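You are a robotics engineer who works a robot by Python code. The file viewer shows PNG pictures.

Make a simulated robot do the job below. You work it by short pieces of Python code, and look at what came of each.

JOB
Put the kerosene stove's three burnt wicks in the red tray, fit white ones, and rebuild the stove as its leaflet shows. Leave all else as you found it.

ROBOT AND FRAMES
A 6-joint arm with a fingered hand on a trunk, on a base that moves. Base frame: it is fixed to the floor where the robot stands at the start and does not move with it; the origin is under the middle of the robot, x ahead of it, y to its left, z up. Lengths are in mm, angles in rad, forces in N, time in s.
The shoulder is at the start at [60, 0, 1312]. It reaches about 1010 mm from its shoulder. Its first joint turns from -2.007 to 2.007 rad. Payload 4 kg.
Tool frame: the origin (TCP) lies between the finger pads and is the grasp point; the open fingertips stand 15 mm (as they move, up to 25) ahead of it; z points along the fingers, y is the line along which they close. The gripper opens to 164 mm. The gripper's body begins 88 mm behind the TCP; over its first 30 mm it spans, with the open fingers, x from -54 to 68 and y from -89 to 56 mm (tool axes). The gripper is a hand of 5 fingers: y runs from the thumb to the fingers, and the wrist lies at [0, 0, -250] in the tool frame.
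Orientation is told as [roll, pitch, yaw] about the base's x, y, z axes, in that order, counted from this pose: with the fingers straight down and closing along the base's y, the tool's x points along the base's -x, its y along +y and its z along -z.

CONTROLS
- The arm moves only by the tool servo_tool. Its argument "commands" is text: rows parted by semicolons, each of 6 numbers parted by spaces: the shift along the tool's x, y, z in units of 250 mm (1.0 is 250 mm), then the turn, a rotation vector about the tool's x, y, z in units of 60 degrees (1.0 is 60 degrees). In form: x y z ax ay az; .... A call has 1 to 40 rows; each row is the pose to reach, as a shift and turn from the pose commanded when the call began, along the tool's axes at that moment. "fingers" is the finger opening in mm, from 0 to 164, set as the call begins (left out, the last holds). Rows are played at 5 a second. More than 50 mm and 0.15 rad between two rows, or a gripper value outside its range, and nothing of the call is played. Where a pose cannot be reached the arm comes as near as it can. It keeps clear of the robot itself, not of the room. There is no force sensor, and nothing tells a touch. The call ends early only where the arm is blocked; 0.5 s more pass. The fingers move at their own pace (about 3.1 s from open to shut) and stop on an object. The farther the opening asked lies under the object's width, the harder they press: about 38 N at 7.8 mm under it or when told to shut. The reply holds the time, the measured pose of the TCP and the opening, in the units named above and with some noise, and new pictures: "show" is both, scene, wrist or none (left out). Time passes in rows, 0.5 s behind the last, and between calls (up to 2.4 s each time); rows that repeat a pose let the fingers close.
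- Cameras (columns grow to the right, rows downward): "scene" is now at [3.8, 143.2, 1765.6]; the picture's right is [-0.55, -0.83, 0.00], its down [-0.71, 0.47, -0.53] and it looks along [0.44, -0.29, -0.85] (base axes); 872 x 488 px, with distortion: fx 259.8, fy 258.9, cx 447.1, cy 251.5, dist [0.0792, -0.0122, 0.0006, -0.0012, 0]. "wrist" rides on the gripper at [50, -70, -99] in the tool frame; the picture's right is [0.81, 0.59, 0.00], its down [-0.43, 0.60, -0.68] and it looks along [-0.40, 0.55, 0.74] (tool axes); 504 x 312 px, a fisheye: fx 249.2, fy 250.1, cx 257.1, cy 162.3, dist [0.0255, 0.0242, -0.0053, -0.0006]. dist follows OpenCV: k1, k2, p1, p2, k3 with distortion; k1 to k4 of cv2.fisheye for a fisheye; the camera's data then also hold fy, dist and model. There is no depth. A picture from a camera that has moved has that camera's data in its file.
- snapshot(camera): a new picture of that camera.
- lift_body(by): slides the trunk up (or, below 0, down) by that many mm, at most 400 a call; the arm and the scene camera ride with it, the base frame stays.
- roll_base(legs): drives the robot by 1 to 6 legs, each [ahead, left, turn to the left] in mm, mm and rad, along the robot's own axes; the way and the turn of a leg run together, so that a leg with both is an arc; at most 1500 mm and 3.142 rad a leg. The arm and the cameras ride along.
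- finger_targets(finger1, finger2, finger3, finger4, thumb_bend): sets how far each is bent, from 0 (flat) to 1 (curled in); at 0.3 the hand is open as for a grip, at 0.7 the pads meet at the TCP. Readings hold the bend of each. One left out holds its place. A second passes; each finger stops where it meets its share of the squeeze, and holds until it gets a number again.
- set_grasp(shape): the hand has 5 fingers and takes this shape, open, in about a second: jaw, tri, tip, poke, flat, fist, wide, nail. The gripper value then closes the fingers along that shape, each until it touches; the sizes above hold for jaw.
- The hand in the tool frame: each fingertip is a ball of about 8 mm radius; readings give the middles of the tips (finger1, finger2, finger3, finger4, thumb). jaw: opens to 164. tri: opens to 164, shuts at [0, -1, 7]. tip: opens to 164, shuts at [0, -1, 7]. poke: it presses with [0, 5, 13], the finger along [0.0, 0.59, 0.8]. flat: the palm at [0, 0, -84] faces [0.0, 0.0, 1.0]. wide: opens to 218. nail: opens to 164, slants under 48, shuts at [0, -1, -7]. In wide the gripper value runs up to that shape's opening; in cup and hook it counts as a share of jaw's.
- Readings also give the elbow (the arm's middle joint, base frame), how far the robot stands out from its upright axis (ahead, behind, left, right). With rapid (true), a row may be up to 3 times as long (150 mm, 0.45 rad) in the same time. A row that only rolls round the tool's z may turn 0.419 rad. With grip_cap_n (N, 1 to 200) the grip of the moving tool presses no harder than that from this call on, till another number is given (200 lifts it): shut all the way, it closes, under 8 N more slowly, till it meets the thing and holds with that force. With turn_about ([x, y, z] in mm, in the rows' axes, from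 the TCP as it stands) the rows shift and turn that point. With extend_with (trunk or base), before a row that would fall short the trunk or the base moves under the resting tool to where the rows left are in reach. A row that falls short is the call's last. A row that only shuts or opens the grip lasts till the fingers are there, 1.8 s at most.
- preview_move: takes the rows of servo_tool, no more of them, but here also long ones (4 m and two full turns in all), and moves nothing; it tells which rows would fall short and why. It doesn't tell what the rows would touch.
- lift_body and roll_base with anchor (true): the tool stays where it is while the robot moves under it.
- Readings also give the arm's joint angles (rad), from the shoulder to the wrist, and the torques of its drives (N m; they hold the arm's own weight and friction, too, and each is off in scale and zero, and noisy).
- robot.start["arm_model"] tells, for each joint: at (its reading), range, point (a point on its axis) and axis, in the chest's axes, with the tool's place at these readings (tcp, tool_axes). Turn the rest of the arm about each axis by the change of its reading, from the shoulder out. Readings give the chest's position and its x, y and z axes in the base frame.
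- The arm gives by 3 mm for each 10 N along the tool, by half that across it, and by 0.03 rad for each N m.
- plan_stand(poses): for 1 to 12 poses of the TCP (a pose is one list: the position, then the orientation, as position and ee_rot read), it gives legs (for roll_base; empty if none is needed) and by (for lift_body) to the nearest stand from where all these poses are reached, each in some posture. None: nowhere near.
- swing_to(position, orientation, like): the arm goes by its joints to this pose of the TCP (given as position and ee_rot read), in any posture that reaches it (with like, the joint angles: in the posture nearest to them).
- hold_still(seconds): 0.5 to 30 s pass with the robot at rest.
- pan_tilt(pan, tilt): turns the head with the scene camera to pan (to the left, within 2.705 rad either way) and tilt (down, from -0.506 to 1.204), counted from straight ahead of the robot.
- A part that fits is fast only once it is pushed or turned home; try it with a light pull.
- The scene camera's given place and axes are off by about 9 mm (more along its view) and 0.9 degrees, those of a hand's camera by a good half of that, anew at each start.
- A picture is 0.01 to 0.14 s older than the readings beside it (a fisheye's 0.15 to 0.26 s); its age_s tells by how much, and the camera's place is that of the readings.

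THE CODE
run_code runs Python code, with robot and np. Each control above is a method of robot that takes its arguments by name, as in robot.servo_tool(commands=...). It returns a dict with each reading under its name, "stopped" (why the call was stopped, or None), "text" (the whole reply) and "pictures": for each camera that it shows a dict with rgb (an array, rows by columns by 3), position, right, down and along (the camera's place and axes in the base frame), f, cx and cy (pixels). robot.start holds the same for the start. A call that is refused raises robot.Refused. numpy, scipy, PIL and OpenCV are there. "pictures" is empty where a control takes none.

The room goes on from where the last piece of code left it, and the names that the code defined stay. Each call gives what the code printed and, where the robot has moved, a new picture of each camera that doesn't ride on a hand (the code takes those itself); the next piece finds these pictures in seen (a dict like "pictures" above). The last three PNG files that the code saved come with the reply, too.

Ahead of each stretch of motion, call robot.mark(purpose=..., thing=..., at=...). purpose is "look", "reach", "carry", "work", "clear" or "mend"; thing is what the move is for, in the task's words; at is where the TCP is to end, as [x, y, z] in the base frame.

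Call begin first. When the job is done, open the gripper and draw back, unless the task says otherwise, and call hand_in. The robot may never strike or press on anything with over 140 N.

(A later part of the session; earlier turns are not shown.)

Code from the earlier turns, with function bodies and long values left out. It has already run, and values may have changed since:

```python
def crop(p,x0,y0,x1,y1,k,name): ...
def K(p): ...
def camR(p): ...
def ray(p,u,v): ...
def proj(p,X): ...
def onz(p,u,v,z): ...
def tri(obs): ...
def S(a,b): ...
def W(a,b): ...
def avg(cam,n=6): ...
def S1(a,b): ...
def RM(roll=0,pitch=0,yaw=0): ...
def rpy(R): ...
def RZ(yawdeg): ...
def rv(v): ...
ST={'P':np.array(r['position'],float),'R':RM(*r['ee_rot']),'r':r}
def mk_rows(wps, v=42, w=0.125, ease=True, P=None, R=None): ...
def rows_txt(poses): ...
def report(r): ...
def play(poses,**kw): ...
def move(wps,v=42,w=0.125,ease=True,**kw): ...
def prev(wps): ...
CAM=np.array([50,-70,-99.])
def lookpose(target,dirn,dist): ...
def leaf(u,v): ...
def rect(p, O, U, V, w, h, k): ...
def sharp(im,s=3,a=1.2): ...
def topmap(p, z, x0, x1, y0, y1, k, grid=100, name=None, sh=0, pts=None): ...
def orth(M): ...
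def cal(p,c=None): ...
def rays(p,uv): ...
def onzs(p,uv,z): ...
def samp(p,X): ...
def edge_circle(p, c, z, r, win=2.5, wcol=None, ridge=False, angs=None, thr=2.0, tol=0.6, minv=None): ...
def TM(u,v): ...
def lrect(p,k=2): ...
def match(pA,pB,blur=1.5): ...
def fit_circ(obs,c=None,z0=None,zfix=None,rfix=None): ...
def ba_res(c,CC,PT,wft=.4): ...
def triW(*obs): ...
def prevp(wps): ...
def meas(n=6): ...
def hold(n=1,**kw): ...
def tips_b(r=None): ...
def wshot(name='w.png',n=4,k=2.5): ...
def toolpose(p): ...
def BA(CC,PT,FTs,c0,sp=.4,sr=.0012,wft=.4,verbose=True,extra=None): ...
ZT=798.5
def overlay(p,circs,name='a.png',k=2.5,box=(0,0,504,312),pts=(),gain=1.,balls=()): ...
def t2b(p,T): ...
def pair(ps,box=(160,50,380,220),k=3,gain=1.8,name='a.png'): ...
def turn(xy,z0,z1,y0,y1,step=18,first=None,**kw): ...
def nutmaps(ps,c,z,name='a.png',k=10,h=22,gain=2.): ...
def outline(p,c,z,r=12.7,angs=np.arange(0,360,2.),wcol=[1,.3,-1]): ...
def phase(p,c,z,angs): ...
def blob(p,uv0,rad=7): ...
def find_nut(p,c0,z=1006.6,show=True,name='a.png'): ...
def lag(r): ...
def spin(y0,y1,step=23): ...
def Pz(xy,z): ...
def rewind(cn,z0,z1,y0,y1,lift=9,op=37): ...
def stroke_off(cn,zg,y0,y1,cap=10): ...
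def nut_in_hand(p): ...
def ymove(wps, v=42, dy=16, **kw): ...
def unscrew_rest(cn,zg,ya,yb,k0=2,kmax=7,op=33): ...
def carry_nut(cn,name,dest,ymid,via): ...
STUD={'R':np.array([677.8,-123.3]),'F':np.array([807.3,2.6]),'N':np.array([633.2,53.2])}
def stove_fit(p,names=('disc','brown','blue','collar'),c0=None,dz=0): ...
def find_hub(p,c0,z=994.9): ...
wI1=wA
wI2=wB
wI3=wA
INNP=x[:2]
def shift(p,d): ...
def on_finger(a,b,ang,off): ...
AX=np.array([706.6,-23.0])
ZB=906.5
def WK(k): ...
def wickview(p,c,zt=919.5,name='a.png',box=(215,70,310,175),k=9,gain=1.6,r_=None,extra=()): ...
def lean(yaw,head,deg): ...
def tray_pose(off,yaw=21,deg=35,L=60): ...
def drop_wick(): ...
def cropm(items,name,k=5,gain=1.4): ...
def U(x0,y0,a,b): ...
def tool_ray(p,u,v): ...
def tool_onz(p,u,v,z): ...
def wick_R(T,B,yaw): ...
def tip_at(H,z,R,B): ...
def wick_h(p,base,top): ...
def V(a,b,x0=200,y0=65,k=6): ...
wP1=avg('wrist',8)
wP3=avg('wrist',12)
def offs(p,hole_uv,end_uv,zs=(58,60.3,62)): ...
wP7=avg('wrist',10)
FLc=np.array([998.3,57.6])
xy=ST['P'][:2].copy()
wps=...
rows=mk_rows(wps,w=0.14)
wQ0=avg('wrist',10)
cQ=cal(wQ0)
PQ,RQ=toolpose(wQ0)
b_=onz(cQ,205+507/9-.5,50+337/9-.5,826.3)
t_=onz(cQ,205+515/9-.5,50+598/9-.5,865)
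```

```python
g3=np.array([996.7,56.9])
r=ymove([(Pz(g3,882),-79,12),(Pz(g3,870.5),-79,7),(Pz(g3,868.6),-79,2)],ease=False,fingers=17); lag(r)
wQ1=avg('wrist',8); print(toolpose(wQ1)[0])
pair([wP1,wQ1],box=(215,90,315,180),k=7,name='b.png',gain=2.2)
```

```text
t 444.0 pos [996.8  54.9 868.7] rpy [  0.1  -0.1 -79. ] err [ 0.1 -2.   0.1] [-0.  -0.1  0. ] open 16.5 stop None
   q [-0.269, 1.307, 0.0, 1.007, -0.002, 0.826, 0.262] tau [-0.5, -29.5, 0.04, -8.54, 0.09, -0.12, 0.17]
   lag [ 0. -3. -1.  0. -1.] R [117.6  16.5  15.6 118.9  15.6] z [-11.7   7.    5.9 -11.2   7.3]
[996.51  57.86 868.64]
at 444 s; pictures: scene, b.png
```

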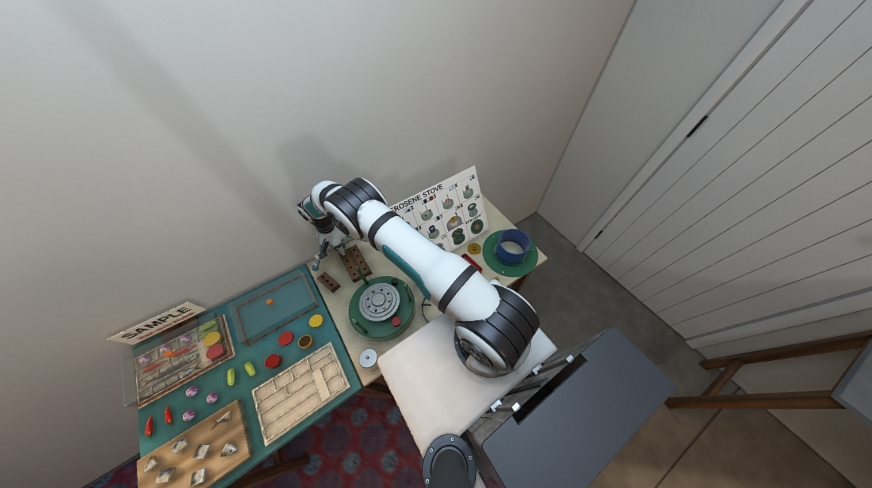

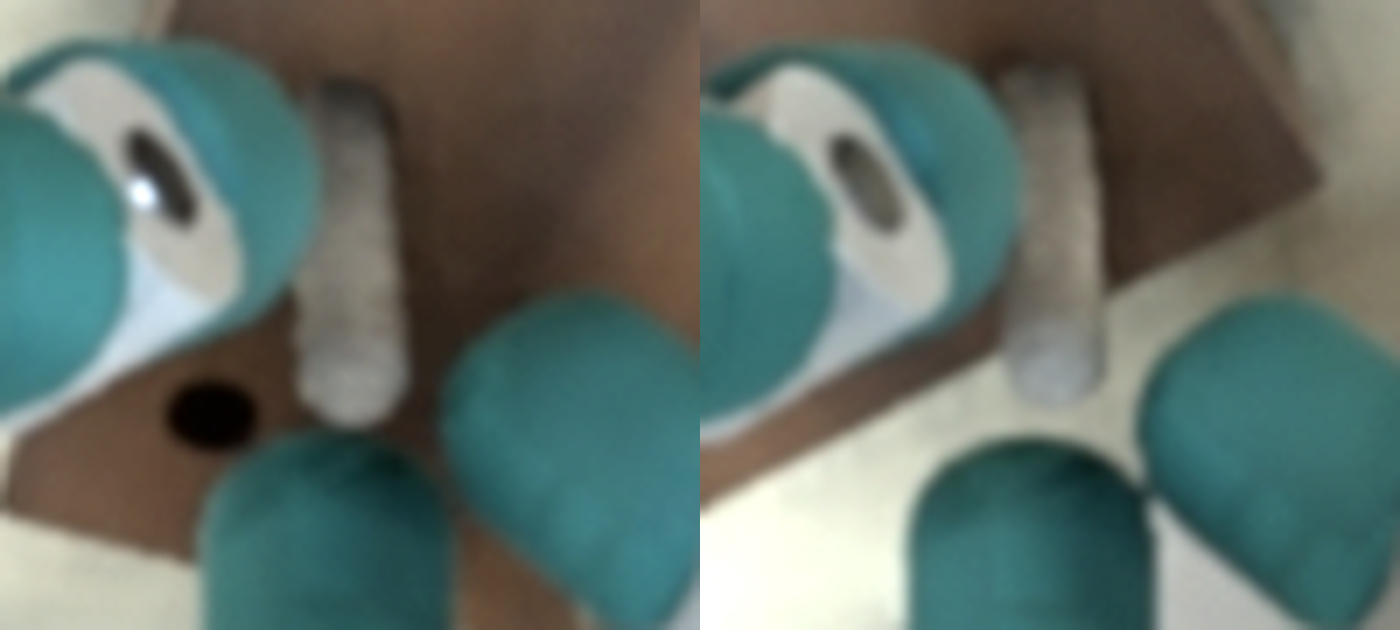

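```python
g3=g3+[-1.0,.4]
r=play([(Pz(g3,868.0),RZ(-79))]*7,fingers=0,grip_cap_n=5); lag(r)
wQ2=avg('wrist',6)
if r['opening']<7 and r['opening']>2:
    robot.mark(purpose='carry',thing='third white wick',at=[715.7,-59.9,922.5])
    r=play([(Pz(g3,z),RZ(-79)) for z in [870,874,881,890,902,912]]); lag(r)
wQ3=avg('wrist',10)
pair([wQ2,wQ3,wP3],box=(225,70,300,170),k=6,name='b.png',gain=2.0)
cropm([(wQ3,(245,75,285,115)),(wQ3,(245,125,285,165))],'a.png',k=18,gain=1.8)
```

```text
t 445.9 pos [995.9  57.5 868.4] rpy [  0.1  -0.1 -79. ] err [0.2 0.2 0.4] [-0.  -0.1  0. ] open 2.7 stop None
   q [-0.269, 1.307, 0.0, 1.007, -0.002, 0.824, 0.262] tau [0.24, -29.59, 0.12, -8.39, 0.14, -0.12, 0.13]
   lag [0. 0. 2. 0. 3.] R [103.8  11.7   9.8 106.3   9.5] z [-0.6  6.7  6.7 -2.   7.2]
t 447.6 pos [997.9  57.  912. ] rpy [  0.1  -0.1 -79. ] err [ 2.2 -0.3  0. ] [-0.  -0.1  0. ] open 2.6 stop None
   q [-0.267, 1.21, 0.0, 1.077, -0.002, 0.852, 0.26] tau [-0.33, -28.31, 0.28, -8.95, 0.17, 0.03, 0.16]
   lag [-1. -2.  7. -0.  3.] R [99.2 10.2  9.5 99.8  9.8] z [2.8 6.6 6.7 2.  7. ]
at 448 s; pictures: scene, b.png, a.png
```

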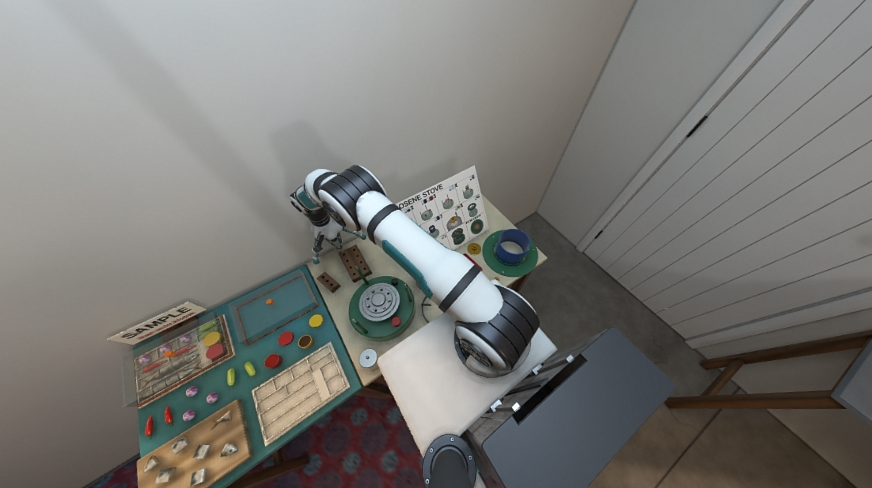

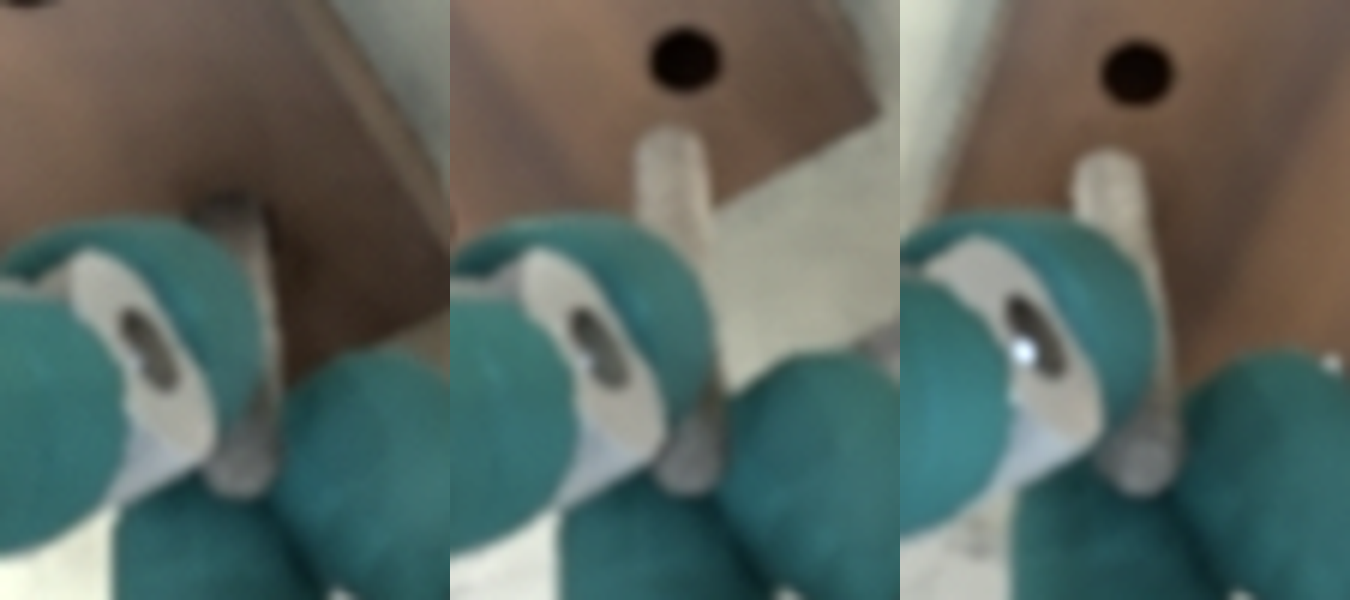

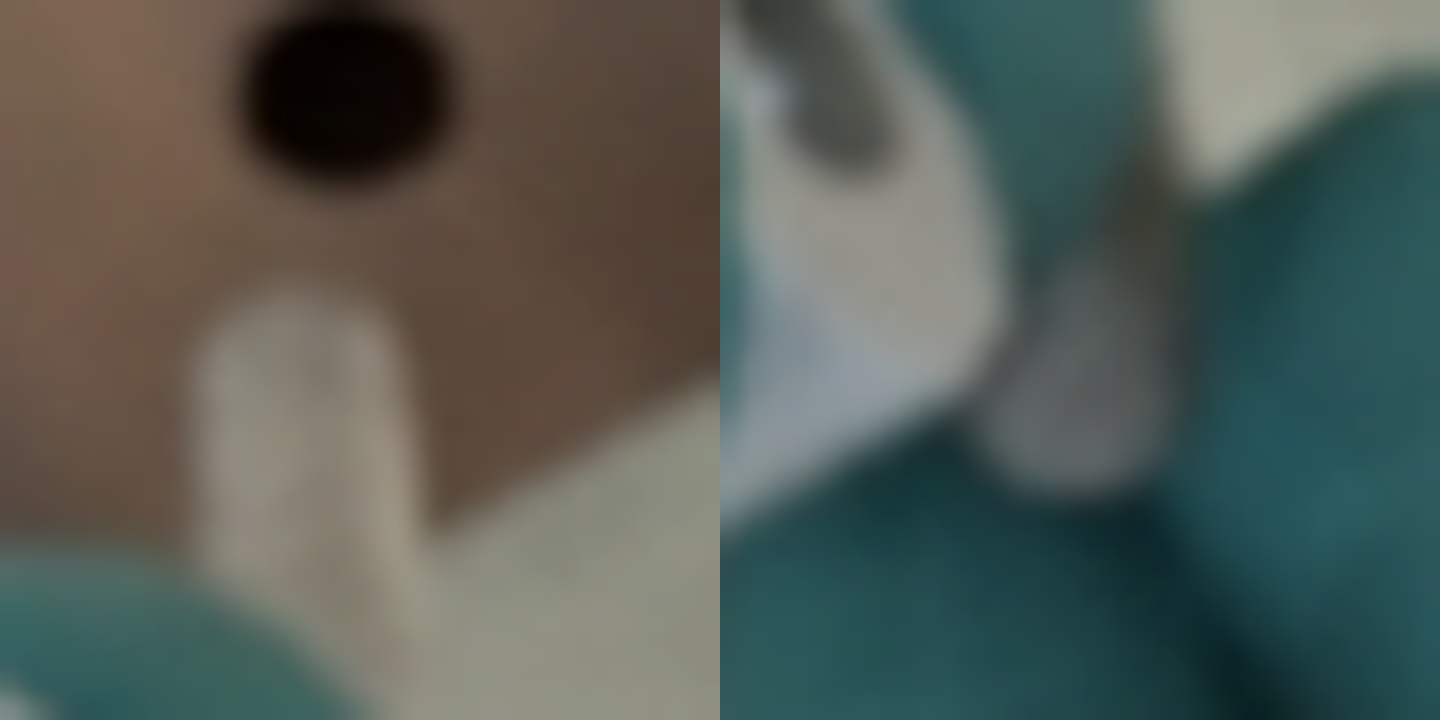

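```python
q=tool_onz(wQ3,261.1,95.1,60.3); t=tool_onz(wQ3,264.4,147.5,2.3); print(q,t)
T3=t.copy(); B3=q+(q-t)/58*2
R3=wick_R(T3,B3,-79); H3=np.array([715.9,-59.6])
wps=[([985,55,970],RZ(-79),32),([930,52,1030],RZ(-79),40),([800,46,1042],RZ(-79),42),([728,-35,1036],R3,38),(tip_at(H3,960,R3,B3)+[1,2,0],R3,30),(tip_at(H3,923,R3,B3),R3,24),(tip_at(H3,914.5,R3,B3),R3,6)]
r=move(wps); lag(r)
wQ4=avg('wrist',10)
overlay(cal(wQ4),[(H3,ZB,4)]+[(WK(k),ZB,4) for k in (5,7)]+[(WK(k),920,2.5) for k in range(8) if k!=6],'a.png',k=2.5,gain=1.1)
overlay(cal(wQ4),[(H3,ZB,4)],'b.png',k=18,box=(235,65,285,115),gain=1.3)
```

```text
[-1.32  0.23 60.3 ] [ 0.   -0.26  2.3 ]
t 451.1 pos [716.4 -59.5 979. ] rpy [ -0.5   1.  -79. ] err [0.2 0.1 2.2] [-0.3 -0.  -0. ] open 2.3 stop None
   q [-0.302, 0.515, 0.0, 2.302, 0.068, 0.328, 0.229] tau [0.24, -16.49, 0.74, -4.8, 0.12, -0.04, 0.11]
   lag [-1. -2.  7.  0.  2.] R [99.2 10.2  9.5 98.2  9.4] z [2.8 6.6 6.7 3.1 7.4]
at 451 s; pictures: scene, a.png, b.png
```

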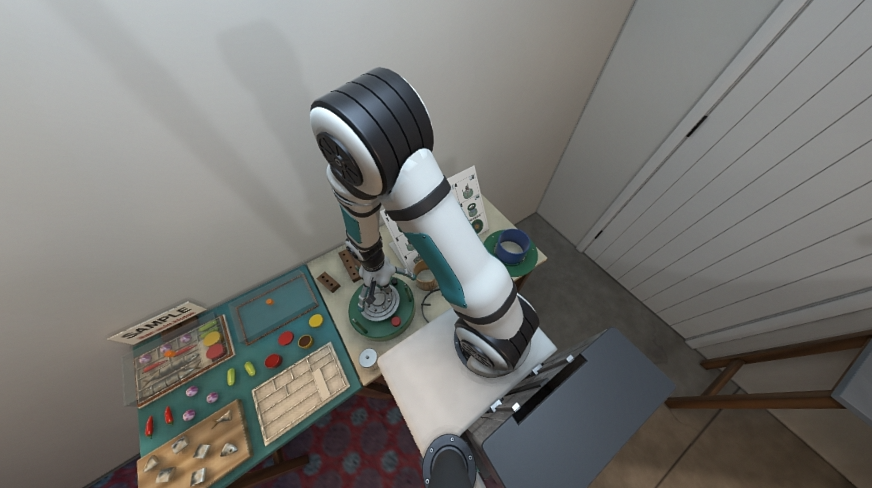

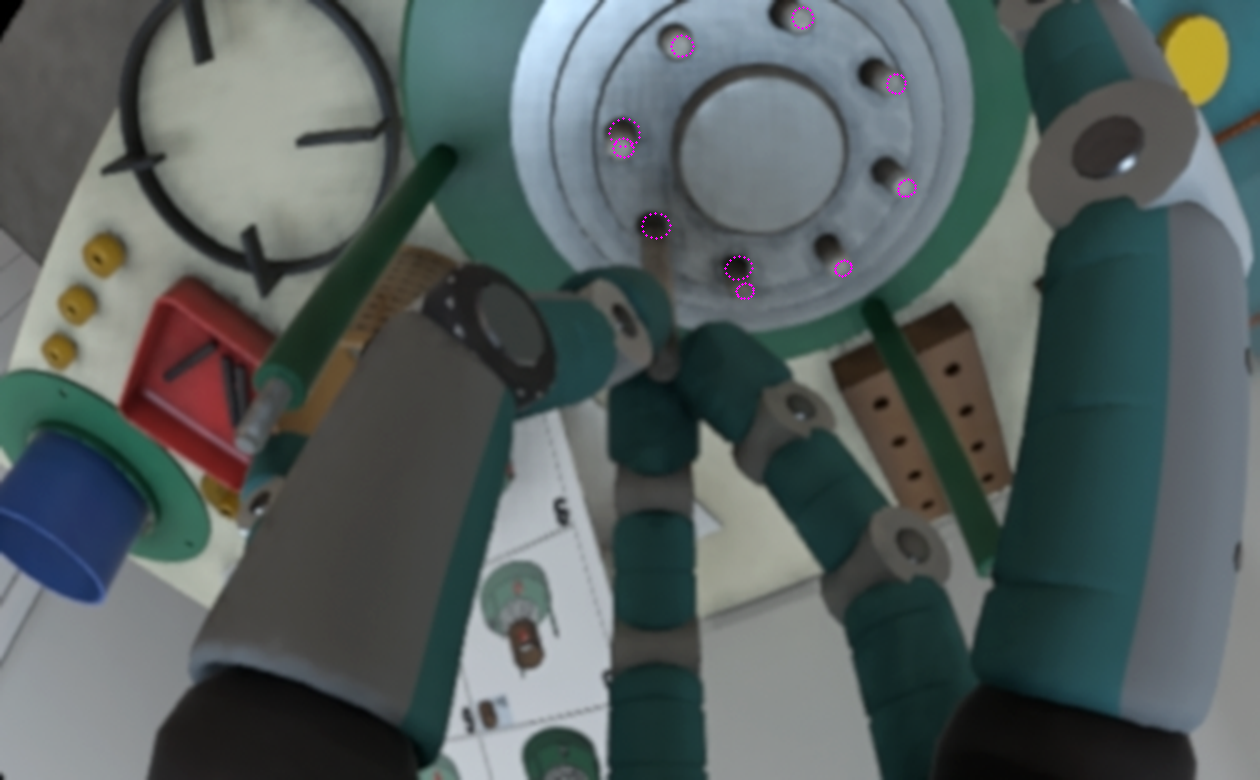

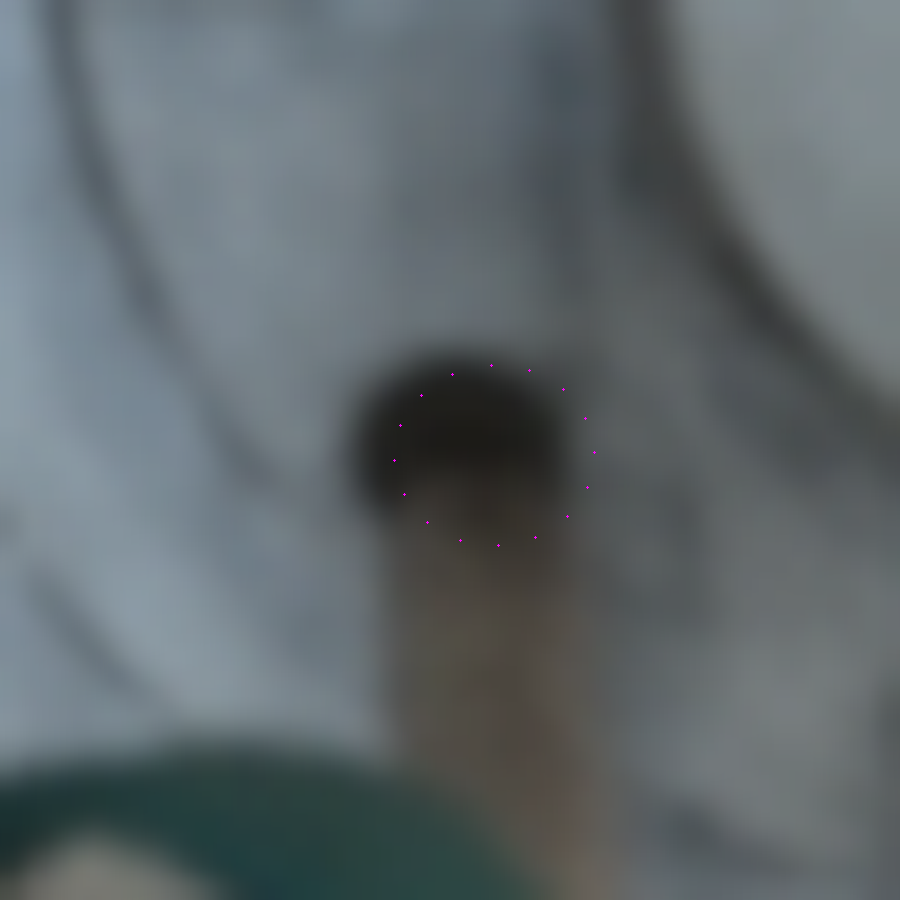

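```python
offs(wQ4,(259.9,89.3),(261.6,95.2))
c=cal(wQ4); P,R=toolpose(wQ4); need=(onz(c,259.9,89.3,ZB)-(P+R@tool_onz(wQ4,261.6,95.2,60.3)))[:2]
H3c=H3+need; print(H3c)
r=play([(tip_at(H3c,z,R3,B3),R3) for z in [912,909.5,907.5,905.5,903.5,901.5,900.5]]); lag(r)
wQ5=avg('wrist',10)
pair([wQ4,wQ5],box=(235,75,290,165),k=10,name='a.png',gain=2.2)
```

```text
tool [715.2 -59.7 977.4] hole [714.9 -60.8 906.5]
[-0.4 -0.5 58. ] [713.8 -59.3 919.4] need [  1.01  -1.48 -12.87]
[-1.1  0.5 60.3] [714.9 -59.7 917. ] need [ -0.05  -1.05 -10.54]
[-1.6  1.2 62. ] [715.7 -60.  915.3] need [-0.83 -0.74 -8.83]
[715.85 -60.65]
t 453.0 pos [716.5 -60.1 964.3] rpy [ -0.5   1.  -79. ] err [0.4 0.6 1.5] [-0.3 -0.  -0. ] open 2.3 stop None
   q [-0.302, 0.557, 0.0, 2.292, 0.075, 0.295, 0.22] tau [0.17, -17.4, -0.03, -3.82, 0.19, -0.09, 0.09]
   lag [-1. -2.  7.  0.  2.] R [99.2 10.2  9.5 98.2  9.4] z [2.8 6.6 6.7 3.1 7.4]
at 453 s; pictures: scene, a.png
```

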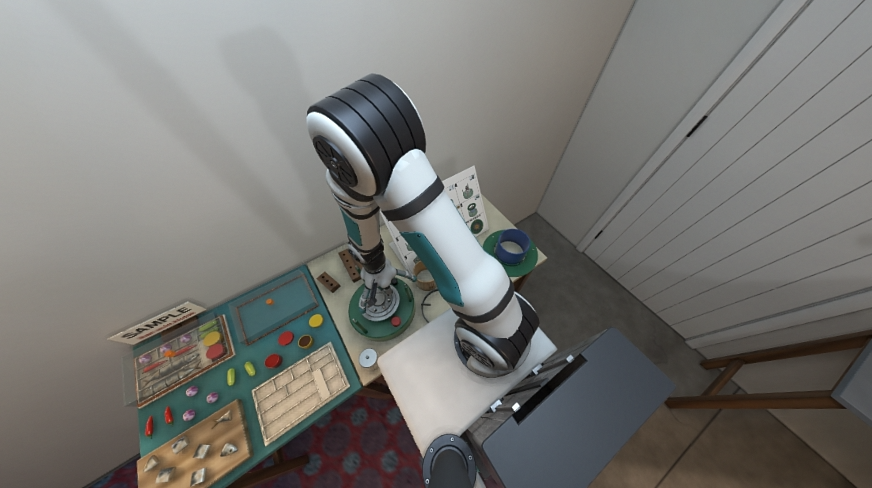

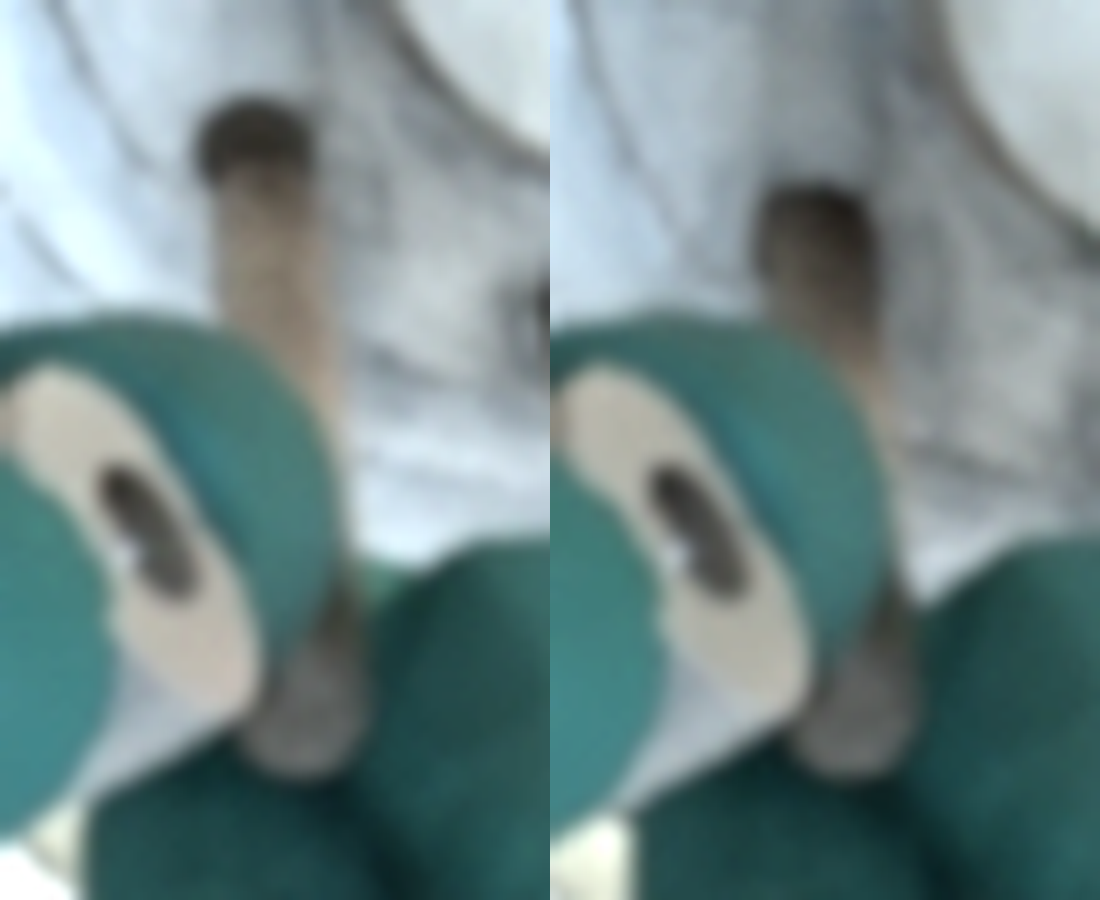

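```python
robot.mark(purpose='work',thing='third white wick',at=[716,-60.7,922])
P0=ST['P'].copy()
r=play([(Pz(P0[:2]+[0,-.2*min(1,i/3)],z),R3) for i,z in enumerate([959,953,946,939,933,928.5,925.5,923.5,922,921])]); lag(r)
wQ6=avg('wrist',6)
robot.mark(purpose='clear',thing='third white wick',at=[716,-60.7,960])
xy=ST['P'][:2].copy()
r=play([(Pz(xy,z),R3) for z in [922,923,924.5,927,934,946,958,962]],fingers=13); lag(r)
wQ7=avg('wrist',10)
overlay(cal(wQ7),[(WK(k),920,2.5) for k in range(8)],'a.png',k=5,box=(200,0,420,170),gain=1.3)
pair([wQ5,wQ6],box=(200,65,320,185),k=6,name='b.png',gain=2.2)
```

```text
t 455.3 pos [716.6 -59.7 924.3] rpy [ -0.5   1.3 -79. ] err [0.5 1.2 3.3] [-0. -0. -0.] open 2.4 stop None
   q [-0.298, 0.677, 0.0, 2.257, 0.108, 0.208, 0.183] tau [1.31, -14.56, 0.28, -2.67, 0.18, 0.0, 0.04]
   lag [-1. -5. -7.  0.  2.] R [99.2 10.7  9.8 98.2  9.4] z [2.8 6.8 6.7 3.1 7.4]
t 457.3 pos [716.1 -60.6 962.8] rpy [ -0.6   1.1 -79.1] err [-0.   0.3  0.8] [-0.2  0.  -0.1] open 12.3 stop None
   q [-0.3, 0.559, 0.0, 2.292, 0.075, 0.293, 0.218] tau [0.17, -16.75, 0.4, -4.33, 0.11, -0.06, 0.09]
   lag [-0. -2. -1.  0.  2.] R [118.9  14.6  14.7 117.7  14.2] z [-11.2   6.2   8.   -9.8   7.4]
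at 457 s; pictures: scene, a.png, b.png
```

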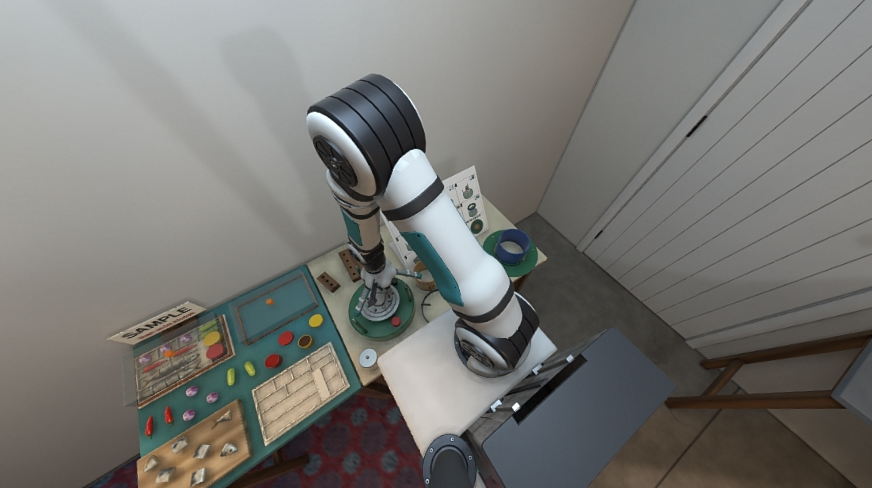

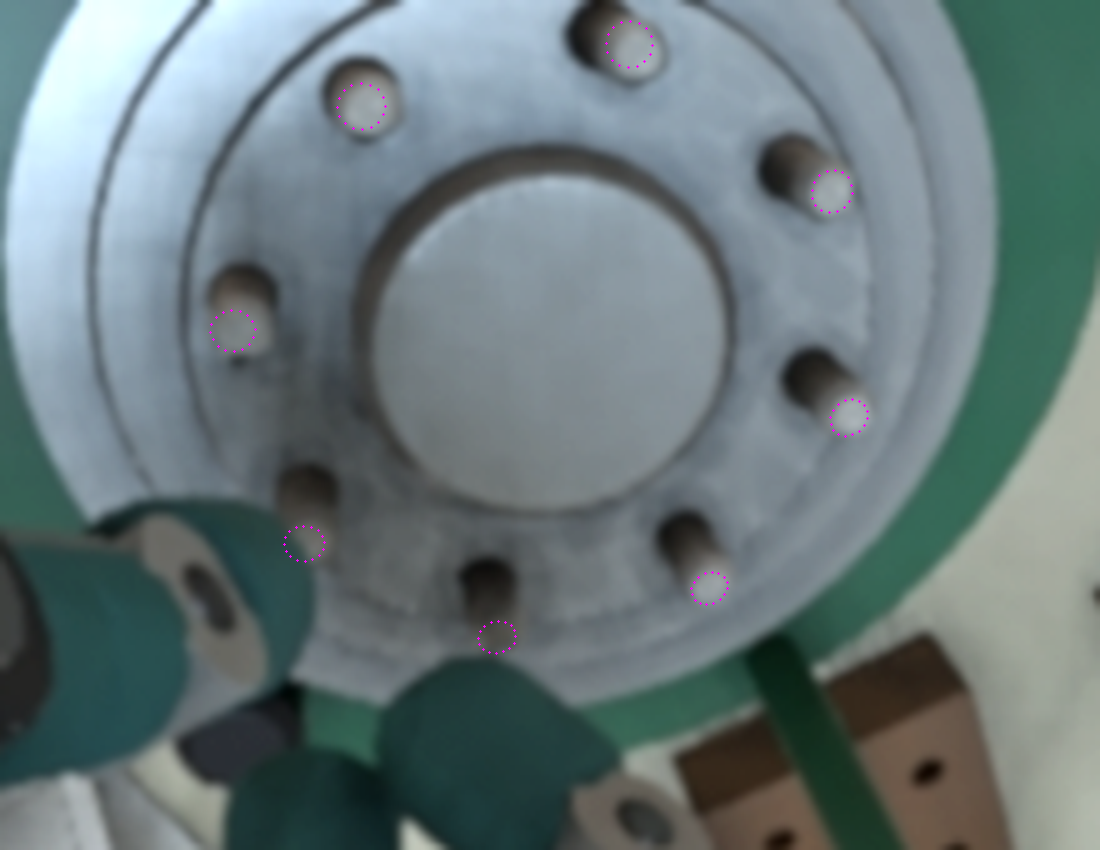

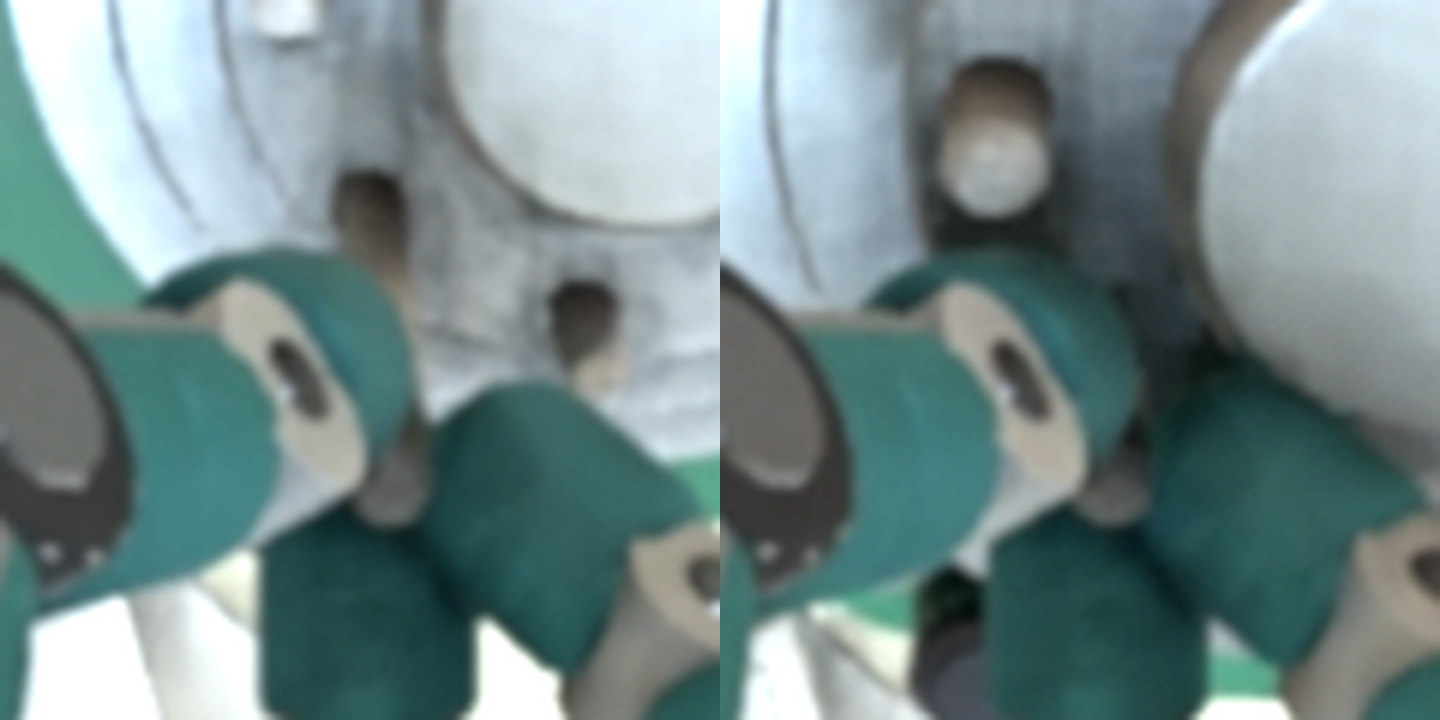

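```python
cropm([(wQ7,(300,0,350,30)),(wQ7,(255,3,290,33))],'a.png',k=16,gain=1.3)
cropm([(wQ7,(340,15,385,50)),(wQ7,(345,60,390,95))],'b.png',k=16,gain=1.3)
cropm([(wQ7,(320,92,360,132)),(wQ7,(245,85,285,125))],'c.png',k=16,gain=1.8)
```

```text
at 457 s; pictures: a.png, b.png, c.png
```

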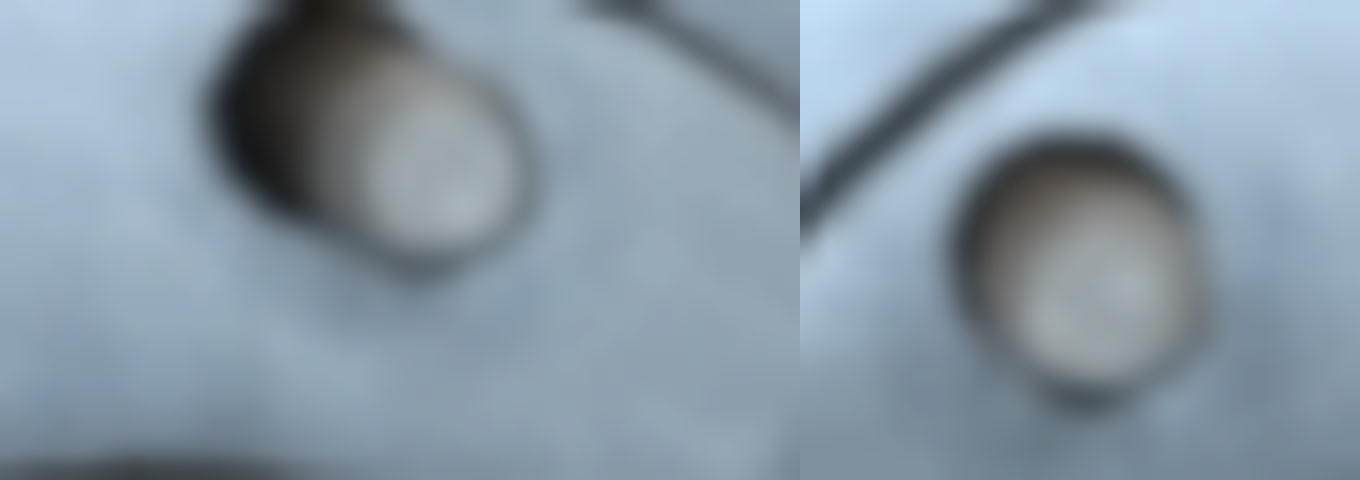

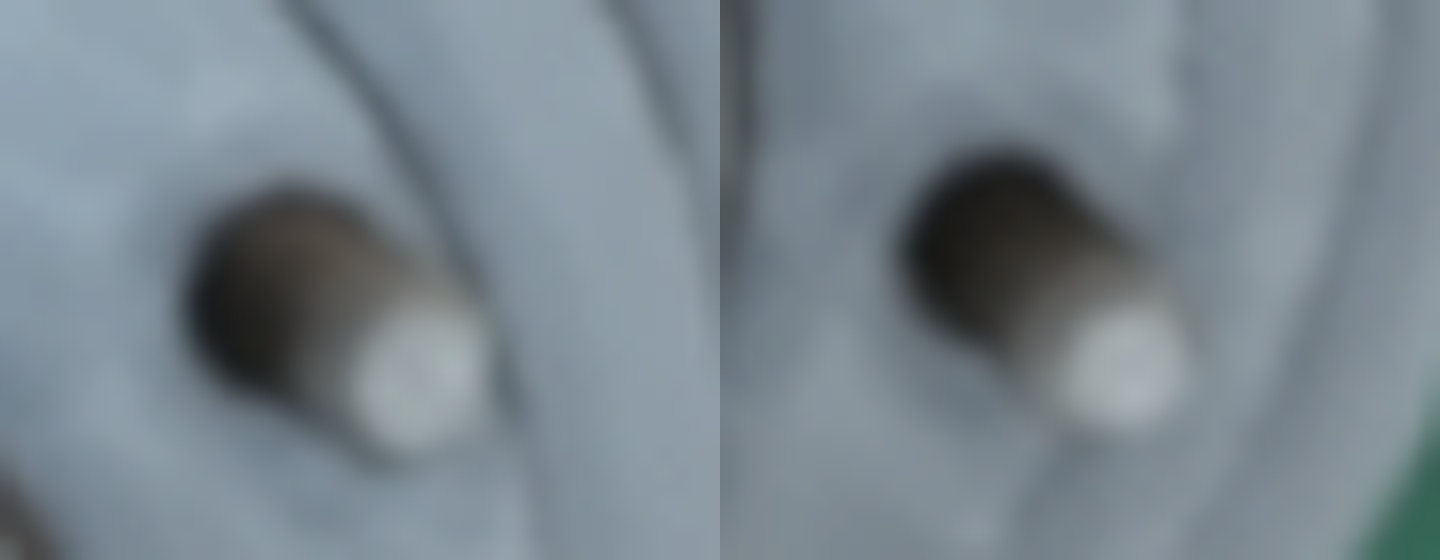

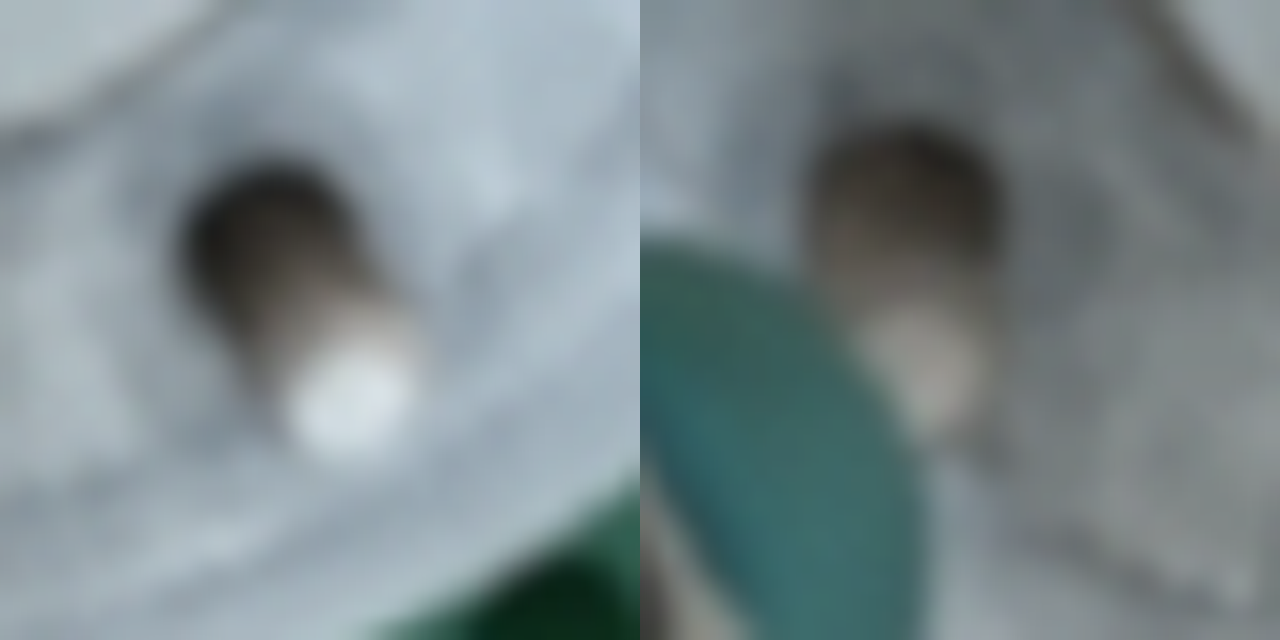

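```python
def V2(x0,y0,a,b): return np.array([x0+a/16-.5,y0+b/16-.5])
for n,(x0,y0,b,t) in {'k3 new':(300,0,(320,110),(438,172)),'k4 old':(255,3,(275,252),(297,302)),'k2 old':(340,15,(290,293),(420,372)),'k1 new':(345,60,(277,250),(400,366)),'k0 old':(320,92,(270,245),(352,400)),'k6 new':(245,85,(263,212),(272,372))}.items():
    print(n,wick_h(wQ7,V2(x0,y0,*b),V2(x0,y0,*t)))
print('k3 from other side',wick_h(wP7,V(572,478,190,55,8),V(590,545,190,55,8)),'k4',wick_h(wP7,V(309,215,190,55,8),V(303,282,190,55,8)))
print(tri([(cal(wP7),*V(590,545,190,55,8)),(cal(wQ7),*V2(300,0,438,172))]),tri([(cal(wP7),*V(303,282,190,55,8)),(cal(wQ7),*V2(255,3,297,302))]))
```

```text
k3 new (array([674.6,  -3.5]), np.float64(923.0), np.float64(0.1))
k4 old (array([670.7, -31.7]), np.float64(917.6), np.float64(0.1))
k2 old (array([697.7,  13.9]), np.float64(919.3), np.float64(0.3))
k1 new (array([726.5,   9.6]), np.float64(919.1), np.float64(0.8))
k0 old (array([743.3, -13.6]), np.float64(919.5), np.float64(0.1))
k6 new (array([715.5, -59.1]), np.float64(920.3), np.float64(0.1))
k3 from other side (array([674.2,  -3.1]), np.float64(917.1), np.float64(1.3)) k4 (array([670. , -31.3]), np.float64(919.2), np.float64(0.8))
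(array([676.5 ,  -0.69, 911.38]), [array([-1.4,  0.3]), array([ 0.4, -1.4])]) (array([669.9 , -31.37, 920.05]), [array([-0.8,  0.2]), array([ 0.2, -0.8])])
at 457 s; pictures: none, as the robot has not moved
```

```python
robot.mark(purpose='reach',thing='grey inner sleeve',at=[548.5,66.2,855.5])
xy=ST['P'][:2].copy()
r=move([(Pz(xy+[-1,1],1000),RZ(-79),34),([700,-45,1040],RZ(-80),36)],ease=False); ST['yaw']=-80
r=robot.set_grasp(shape='jaw'); print(r['opening'])
INNc=np.array([548.3,66.1])
r=ymove([([610,25,1042],-83,40),(Pz(INNc+[4,-3],1015),-84,38),(Pz(INNc,975),-84,34),(Pz(INNc,925),-84,26),(Pz(INNc,905),-84,9)],fingers=76,grip_cap_n=18); lag(r)
wS0=avg('wrist',8)
overlay(cal(wS0),[(INNP,ZT+71,28),(INNP,ZT,28),(INNP,ZT+85,3.5)]+[(WK(k),920,2.5) for k in range(8)],'a.png',k=2.5,gain=1.2)
```

```text
t 458.5 pos [ 700.3  -44.1 1041.3] rpy [  0.    0.1 -79.9] err [0.3 0.9 1.3] [0.1 0.  0.1] open 12.3 stop None
   q [-0.37, 0.321, 0.0, 2.349, 0.005, 0.471, 0.375] tau [0.57, -14.52, -0.32, -6.04, 0.23, 0.08, 0.12]
154.8
t 462.2 pos [547.4  65.9 905.6] rpy [ -0.2  -0.2 -83.8] err [-0.9 -0.2  0.6] [-0.2  0.1  0.2] open 75.0 stop None
   q [-0.902, 0.712, 0.0, 2.318, 0.016, 0.115, 0.963] tau [-0.15, -18.11, 0.45, -1.93, 0.18, -0.1, 0.11]
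   lag [-1. -0. -0. -1. -1.] R [45.1 45.1 45.4 44.7 45.9] z [6.7 6.2 6.5 7.  7.4]
at 462 s; pictures: scene, a.png
```

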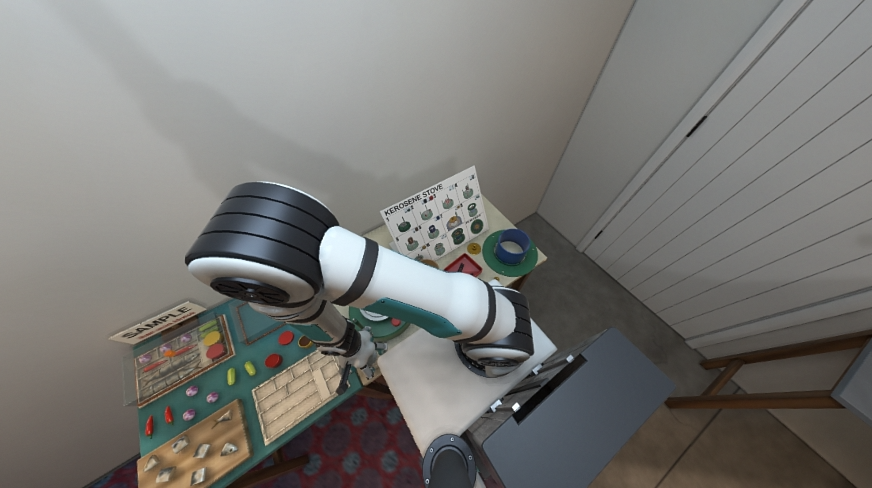

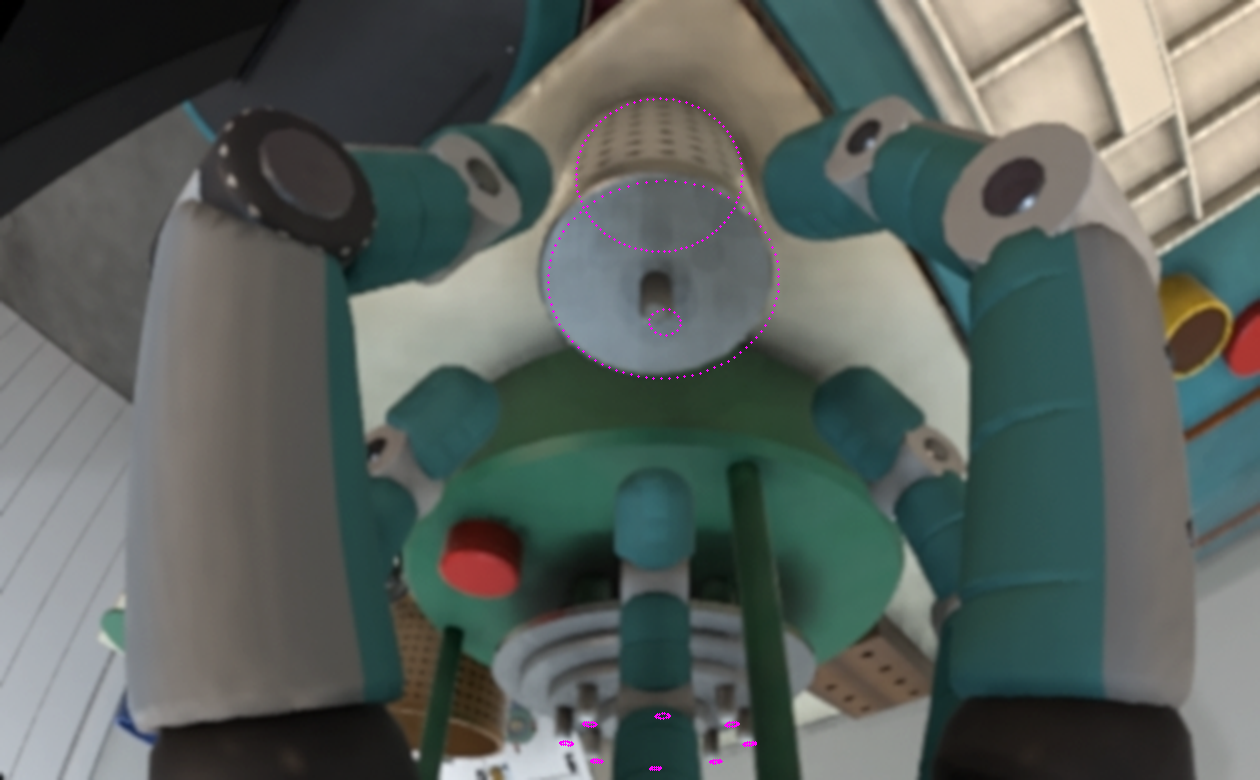

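```python
c=cal(wS0); P,R=toolpose(wS0)
pr=proj(c,Pz(INNP,ZT+71))[0]; s=onz(c,pr[0]-2.2,pr[1]-1.8,ZT+71); print(P,s,s-P)
gi=np.array([548.3,66.1])*.5+.5*(INNc+(s-P)[:2]); print(gi)
r=ymove([(Pz(gi,868),-84,18),(Pz(gi,855.5),-84,7)],ease=False)
r=hold(5,fingers=38,grip_cap_n=18); lag(r)
wS1=avg('wrist',6)
pair([wI2,wS1],box=(130,30,390,230),k=2.7,name='a.png',gain=1.3); print(toolpose(wI2)[0],toolpose(wI3)[0],toolpose(wI1)[0],toolpose(wS1)[0])
```

```text
[547.01  66.44 904.93] [547.14  65.77 869.5 ] [  0.12  -0.67 -35.43]
[548.36  65.76]
t 463.4 pos [547.7  66.7 857.4] rpy [ -0.1  -0.2 -83.8] err [-0.7  0.9  1.9] [-0.2  0.1  0.2] open 75.0 stop None
   q [-0.901, 0.866, 0.0, 2.248, 0.037, 0.03, 0.939] tau [0.42, -18.06, 0.14, -1.35, 0.15, -0.2, 0.16]
t 465.0 pos [547.7  66.4 857.2] rpy [ -0.2  -0.2 -83.8] err [-0.7  0.6  1.7] [-0.2  0.1  0.2] open 50.7 stop None
   q [-0.901, 0.866, 0.0, 2.248, 0.037, 0.03, 0.939] tau [-0.52, -19.2, -0.18, -1.55, 0.08, -0.01, 0.13]
   lag [ 1.  1. -1.  1. -0.] R [33.9 34.  33.9 32.4 33. ] z [6.2 6.9 6.3 6.1 5.9]
[705.29 -22.69 982.64] [547.21  66.77 893.75] [706.18 -22.51 964.05] [548.02  66.36 856.51]
at 465 s; pictures: scene, a.png
```

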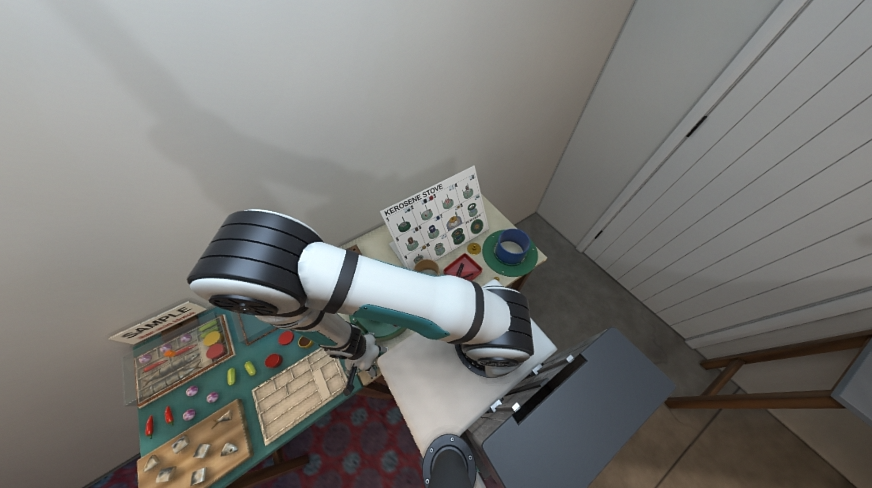

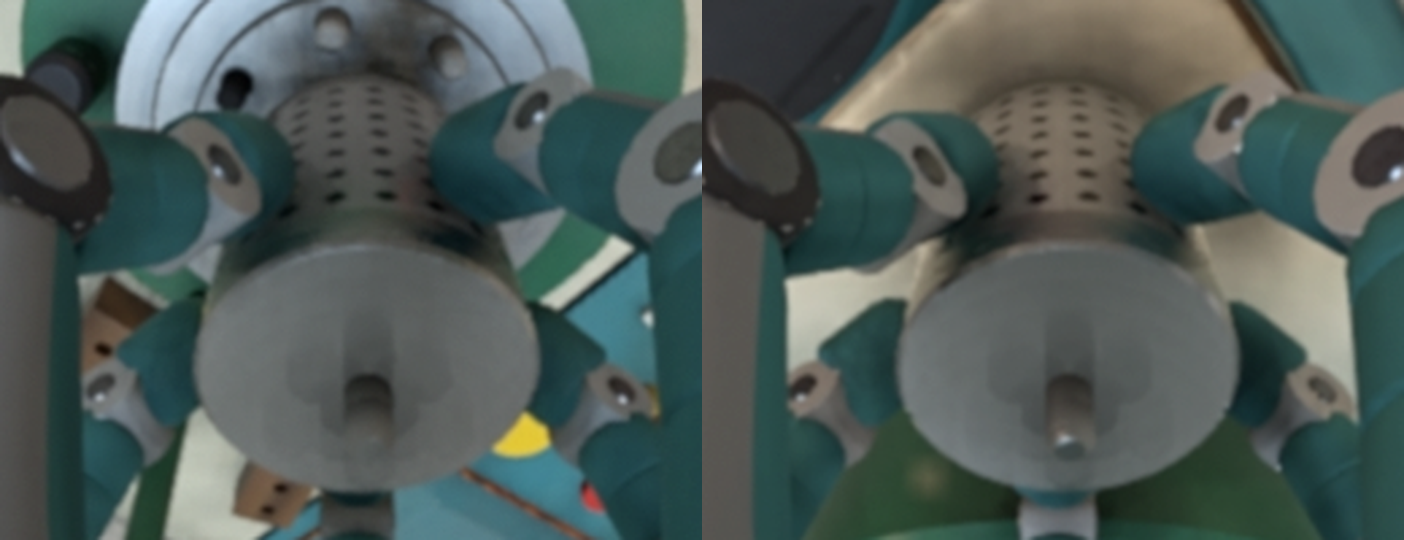

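```python
P_,R_=toolpose(wI2); yI=np.degrees(np.arctan2(-R_[0,1],R_[1,1])); print(yI)
robot.mark(purpose='carry',thing='grey inner sleeve',at=[706.4,-22.9,964])
AXc=np.array([706.3,-22.9])
r=ymove([(Pz(gi,875),-84,14),(Pz(gi+[0,-4],1040),-84,38),([572,45,1088],-76,38),([680,-10,1090],-50,40),(Pz(AXc,1050),-44,34),(Pz(AXc,995),-44,26),(Pz(AXc,983),-44,7)],dy=8); lag(r)
wS2=avg('wrist',8)
pair([wI2,wS2],box=(130,0,390,200),k=2.7,name='a.png',gain=1.3)
overlay(cal(wS2),[(AX,900.6,58),(AX,ZB,45),(AX,894.5,69.5)]+[(WK(k),920,2.5) for k in range(8)],'b.png',k=4,box=(130,0,390,200),gain=1.2)
```

```text
-4.123519484819439
t 468.7 pos [706.2 -22.3 985.4] rpy [ -0.1  -0.2 -43.9] err [-0.1  0.6  2.4] [-0.2 -0.   0.1] open 50.7 stop None
   q [-0.415, 0.508, 0.0, 2.278, -0.01, 0.356, -0.194] tau [-0.4, -17.84, 0.07, -4.01, 0.0, -0.13, 0.16]
   lag [ 1.  1. -1.  1.  1.] R [33.9 34.  33.9 32.4 31.9] z [6.2 6.9 6.3 6.1 6.1]
at 469 s; pictures: scene, a.png, b.png
```

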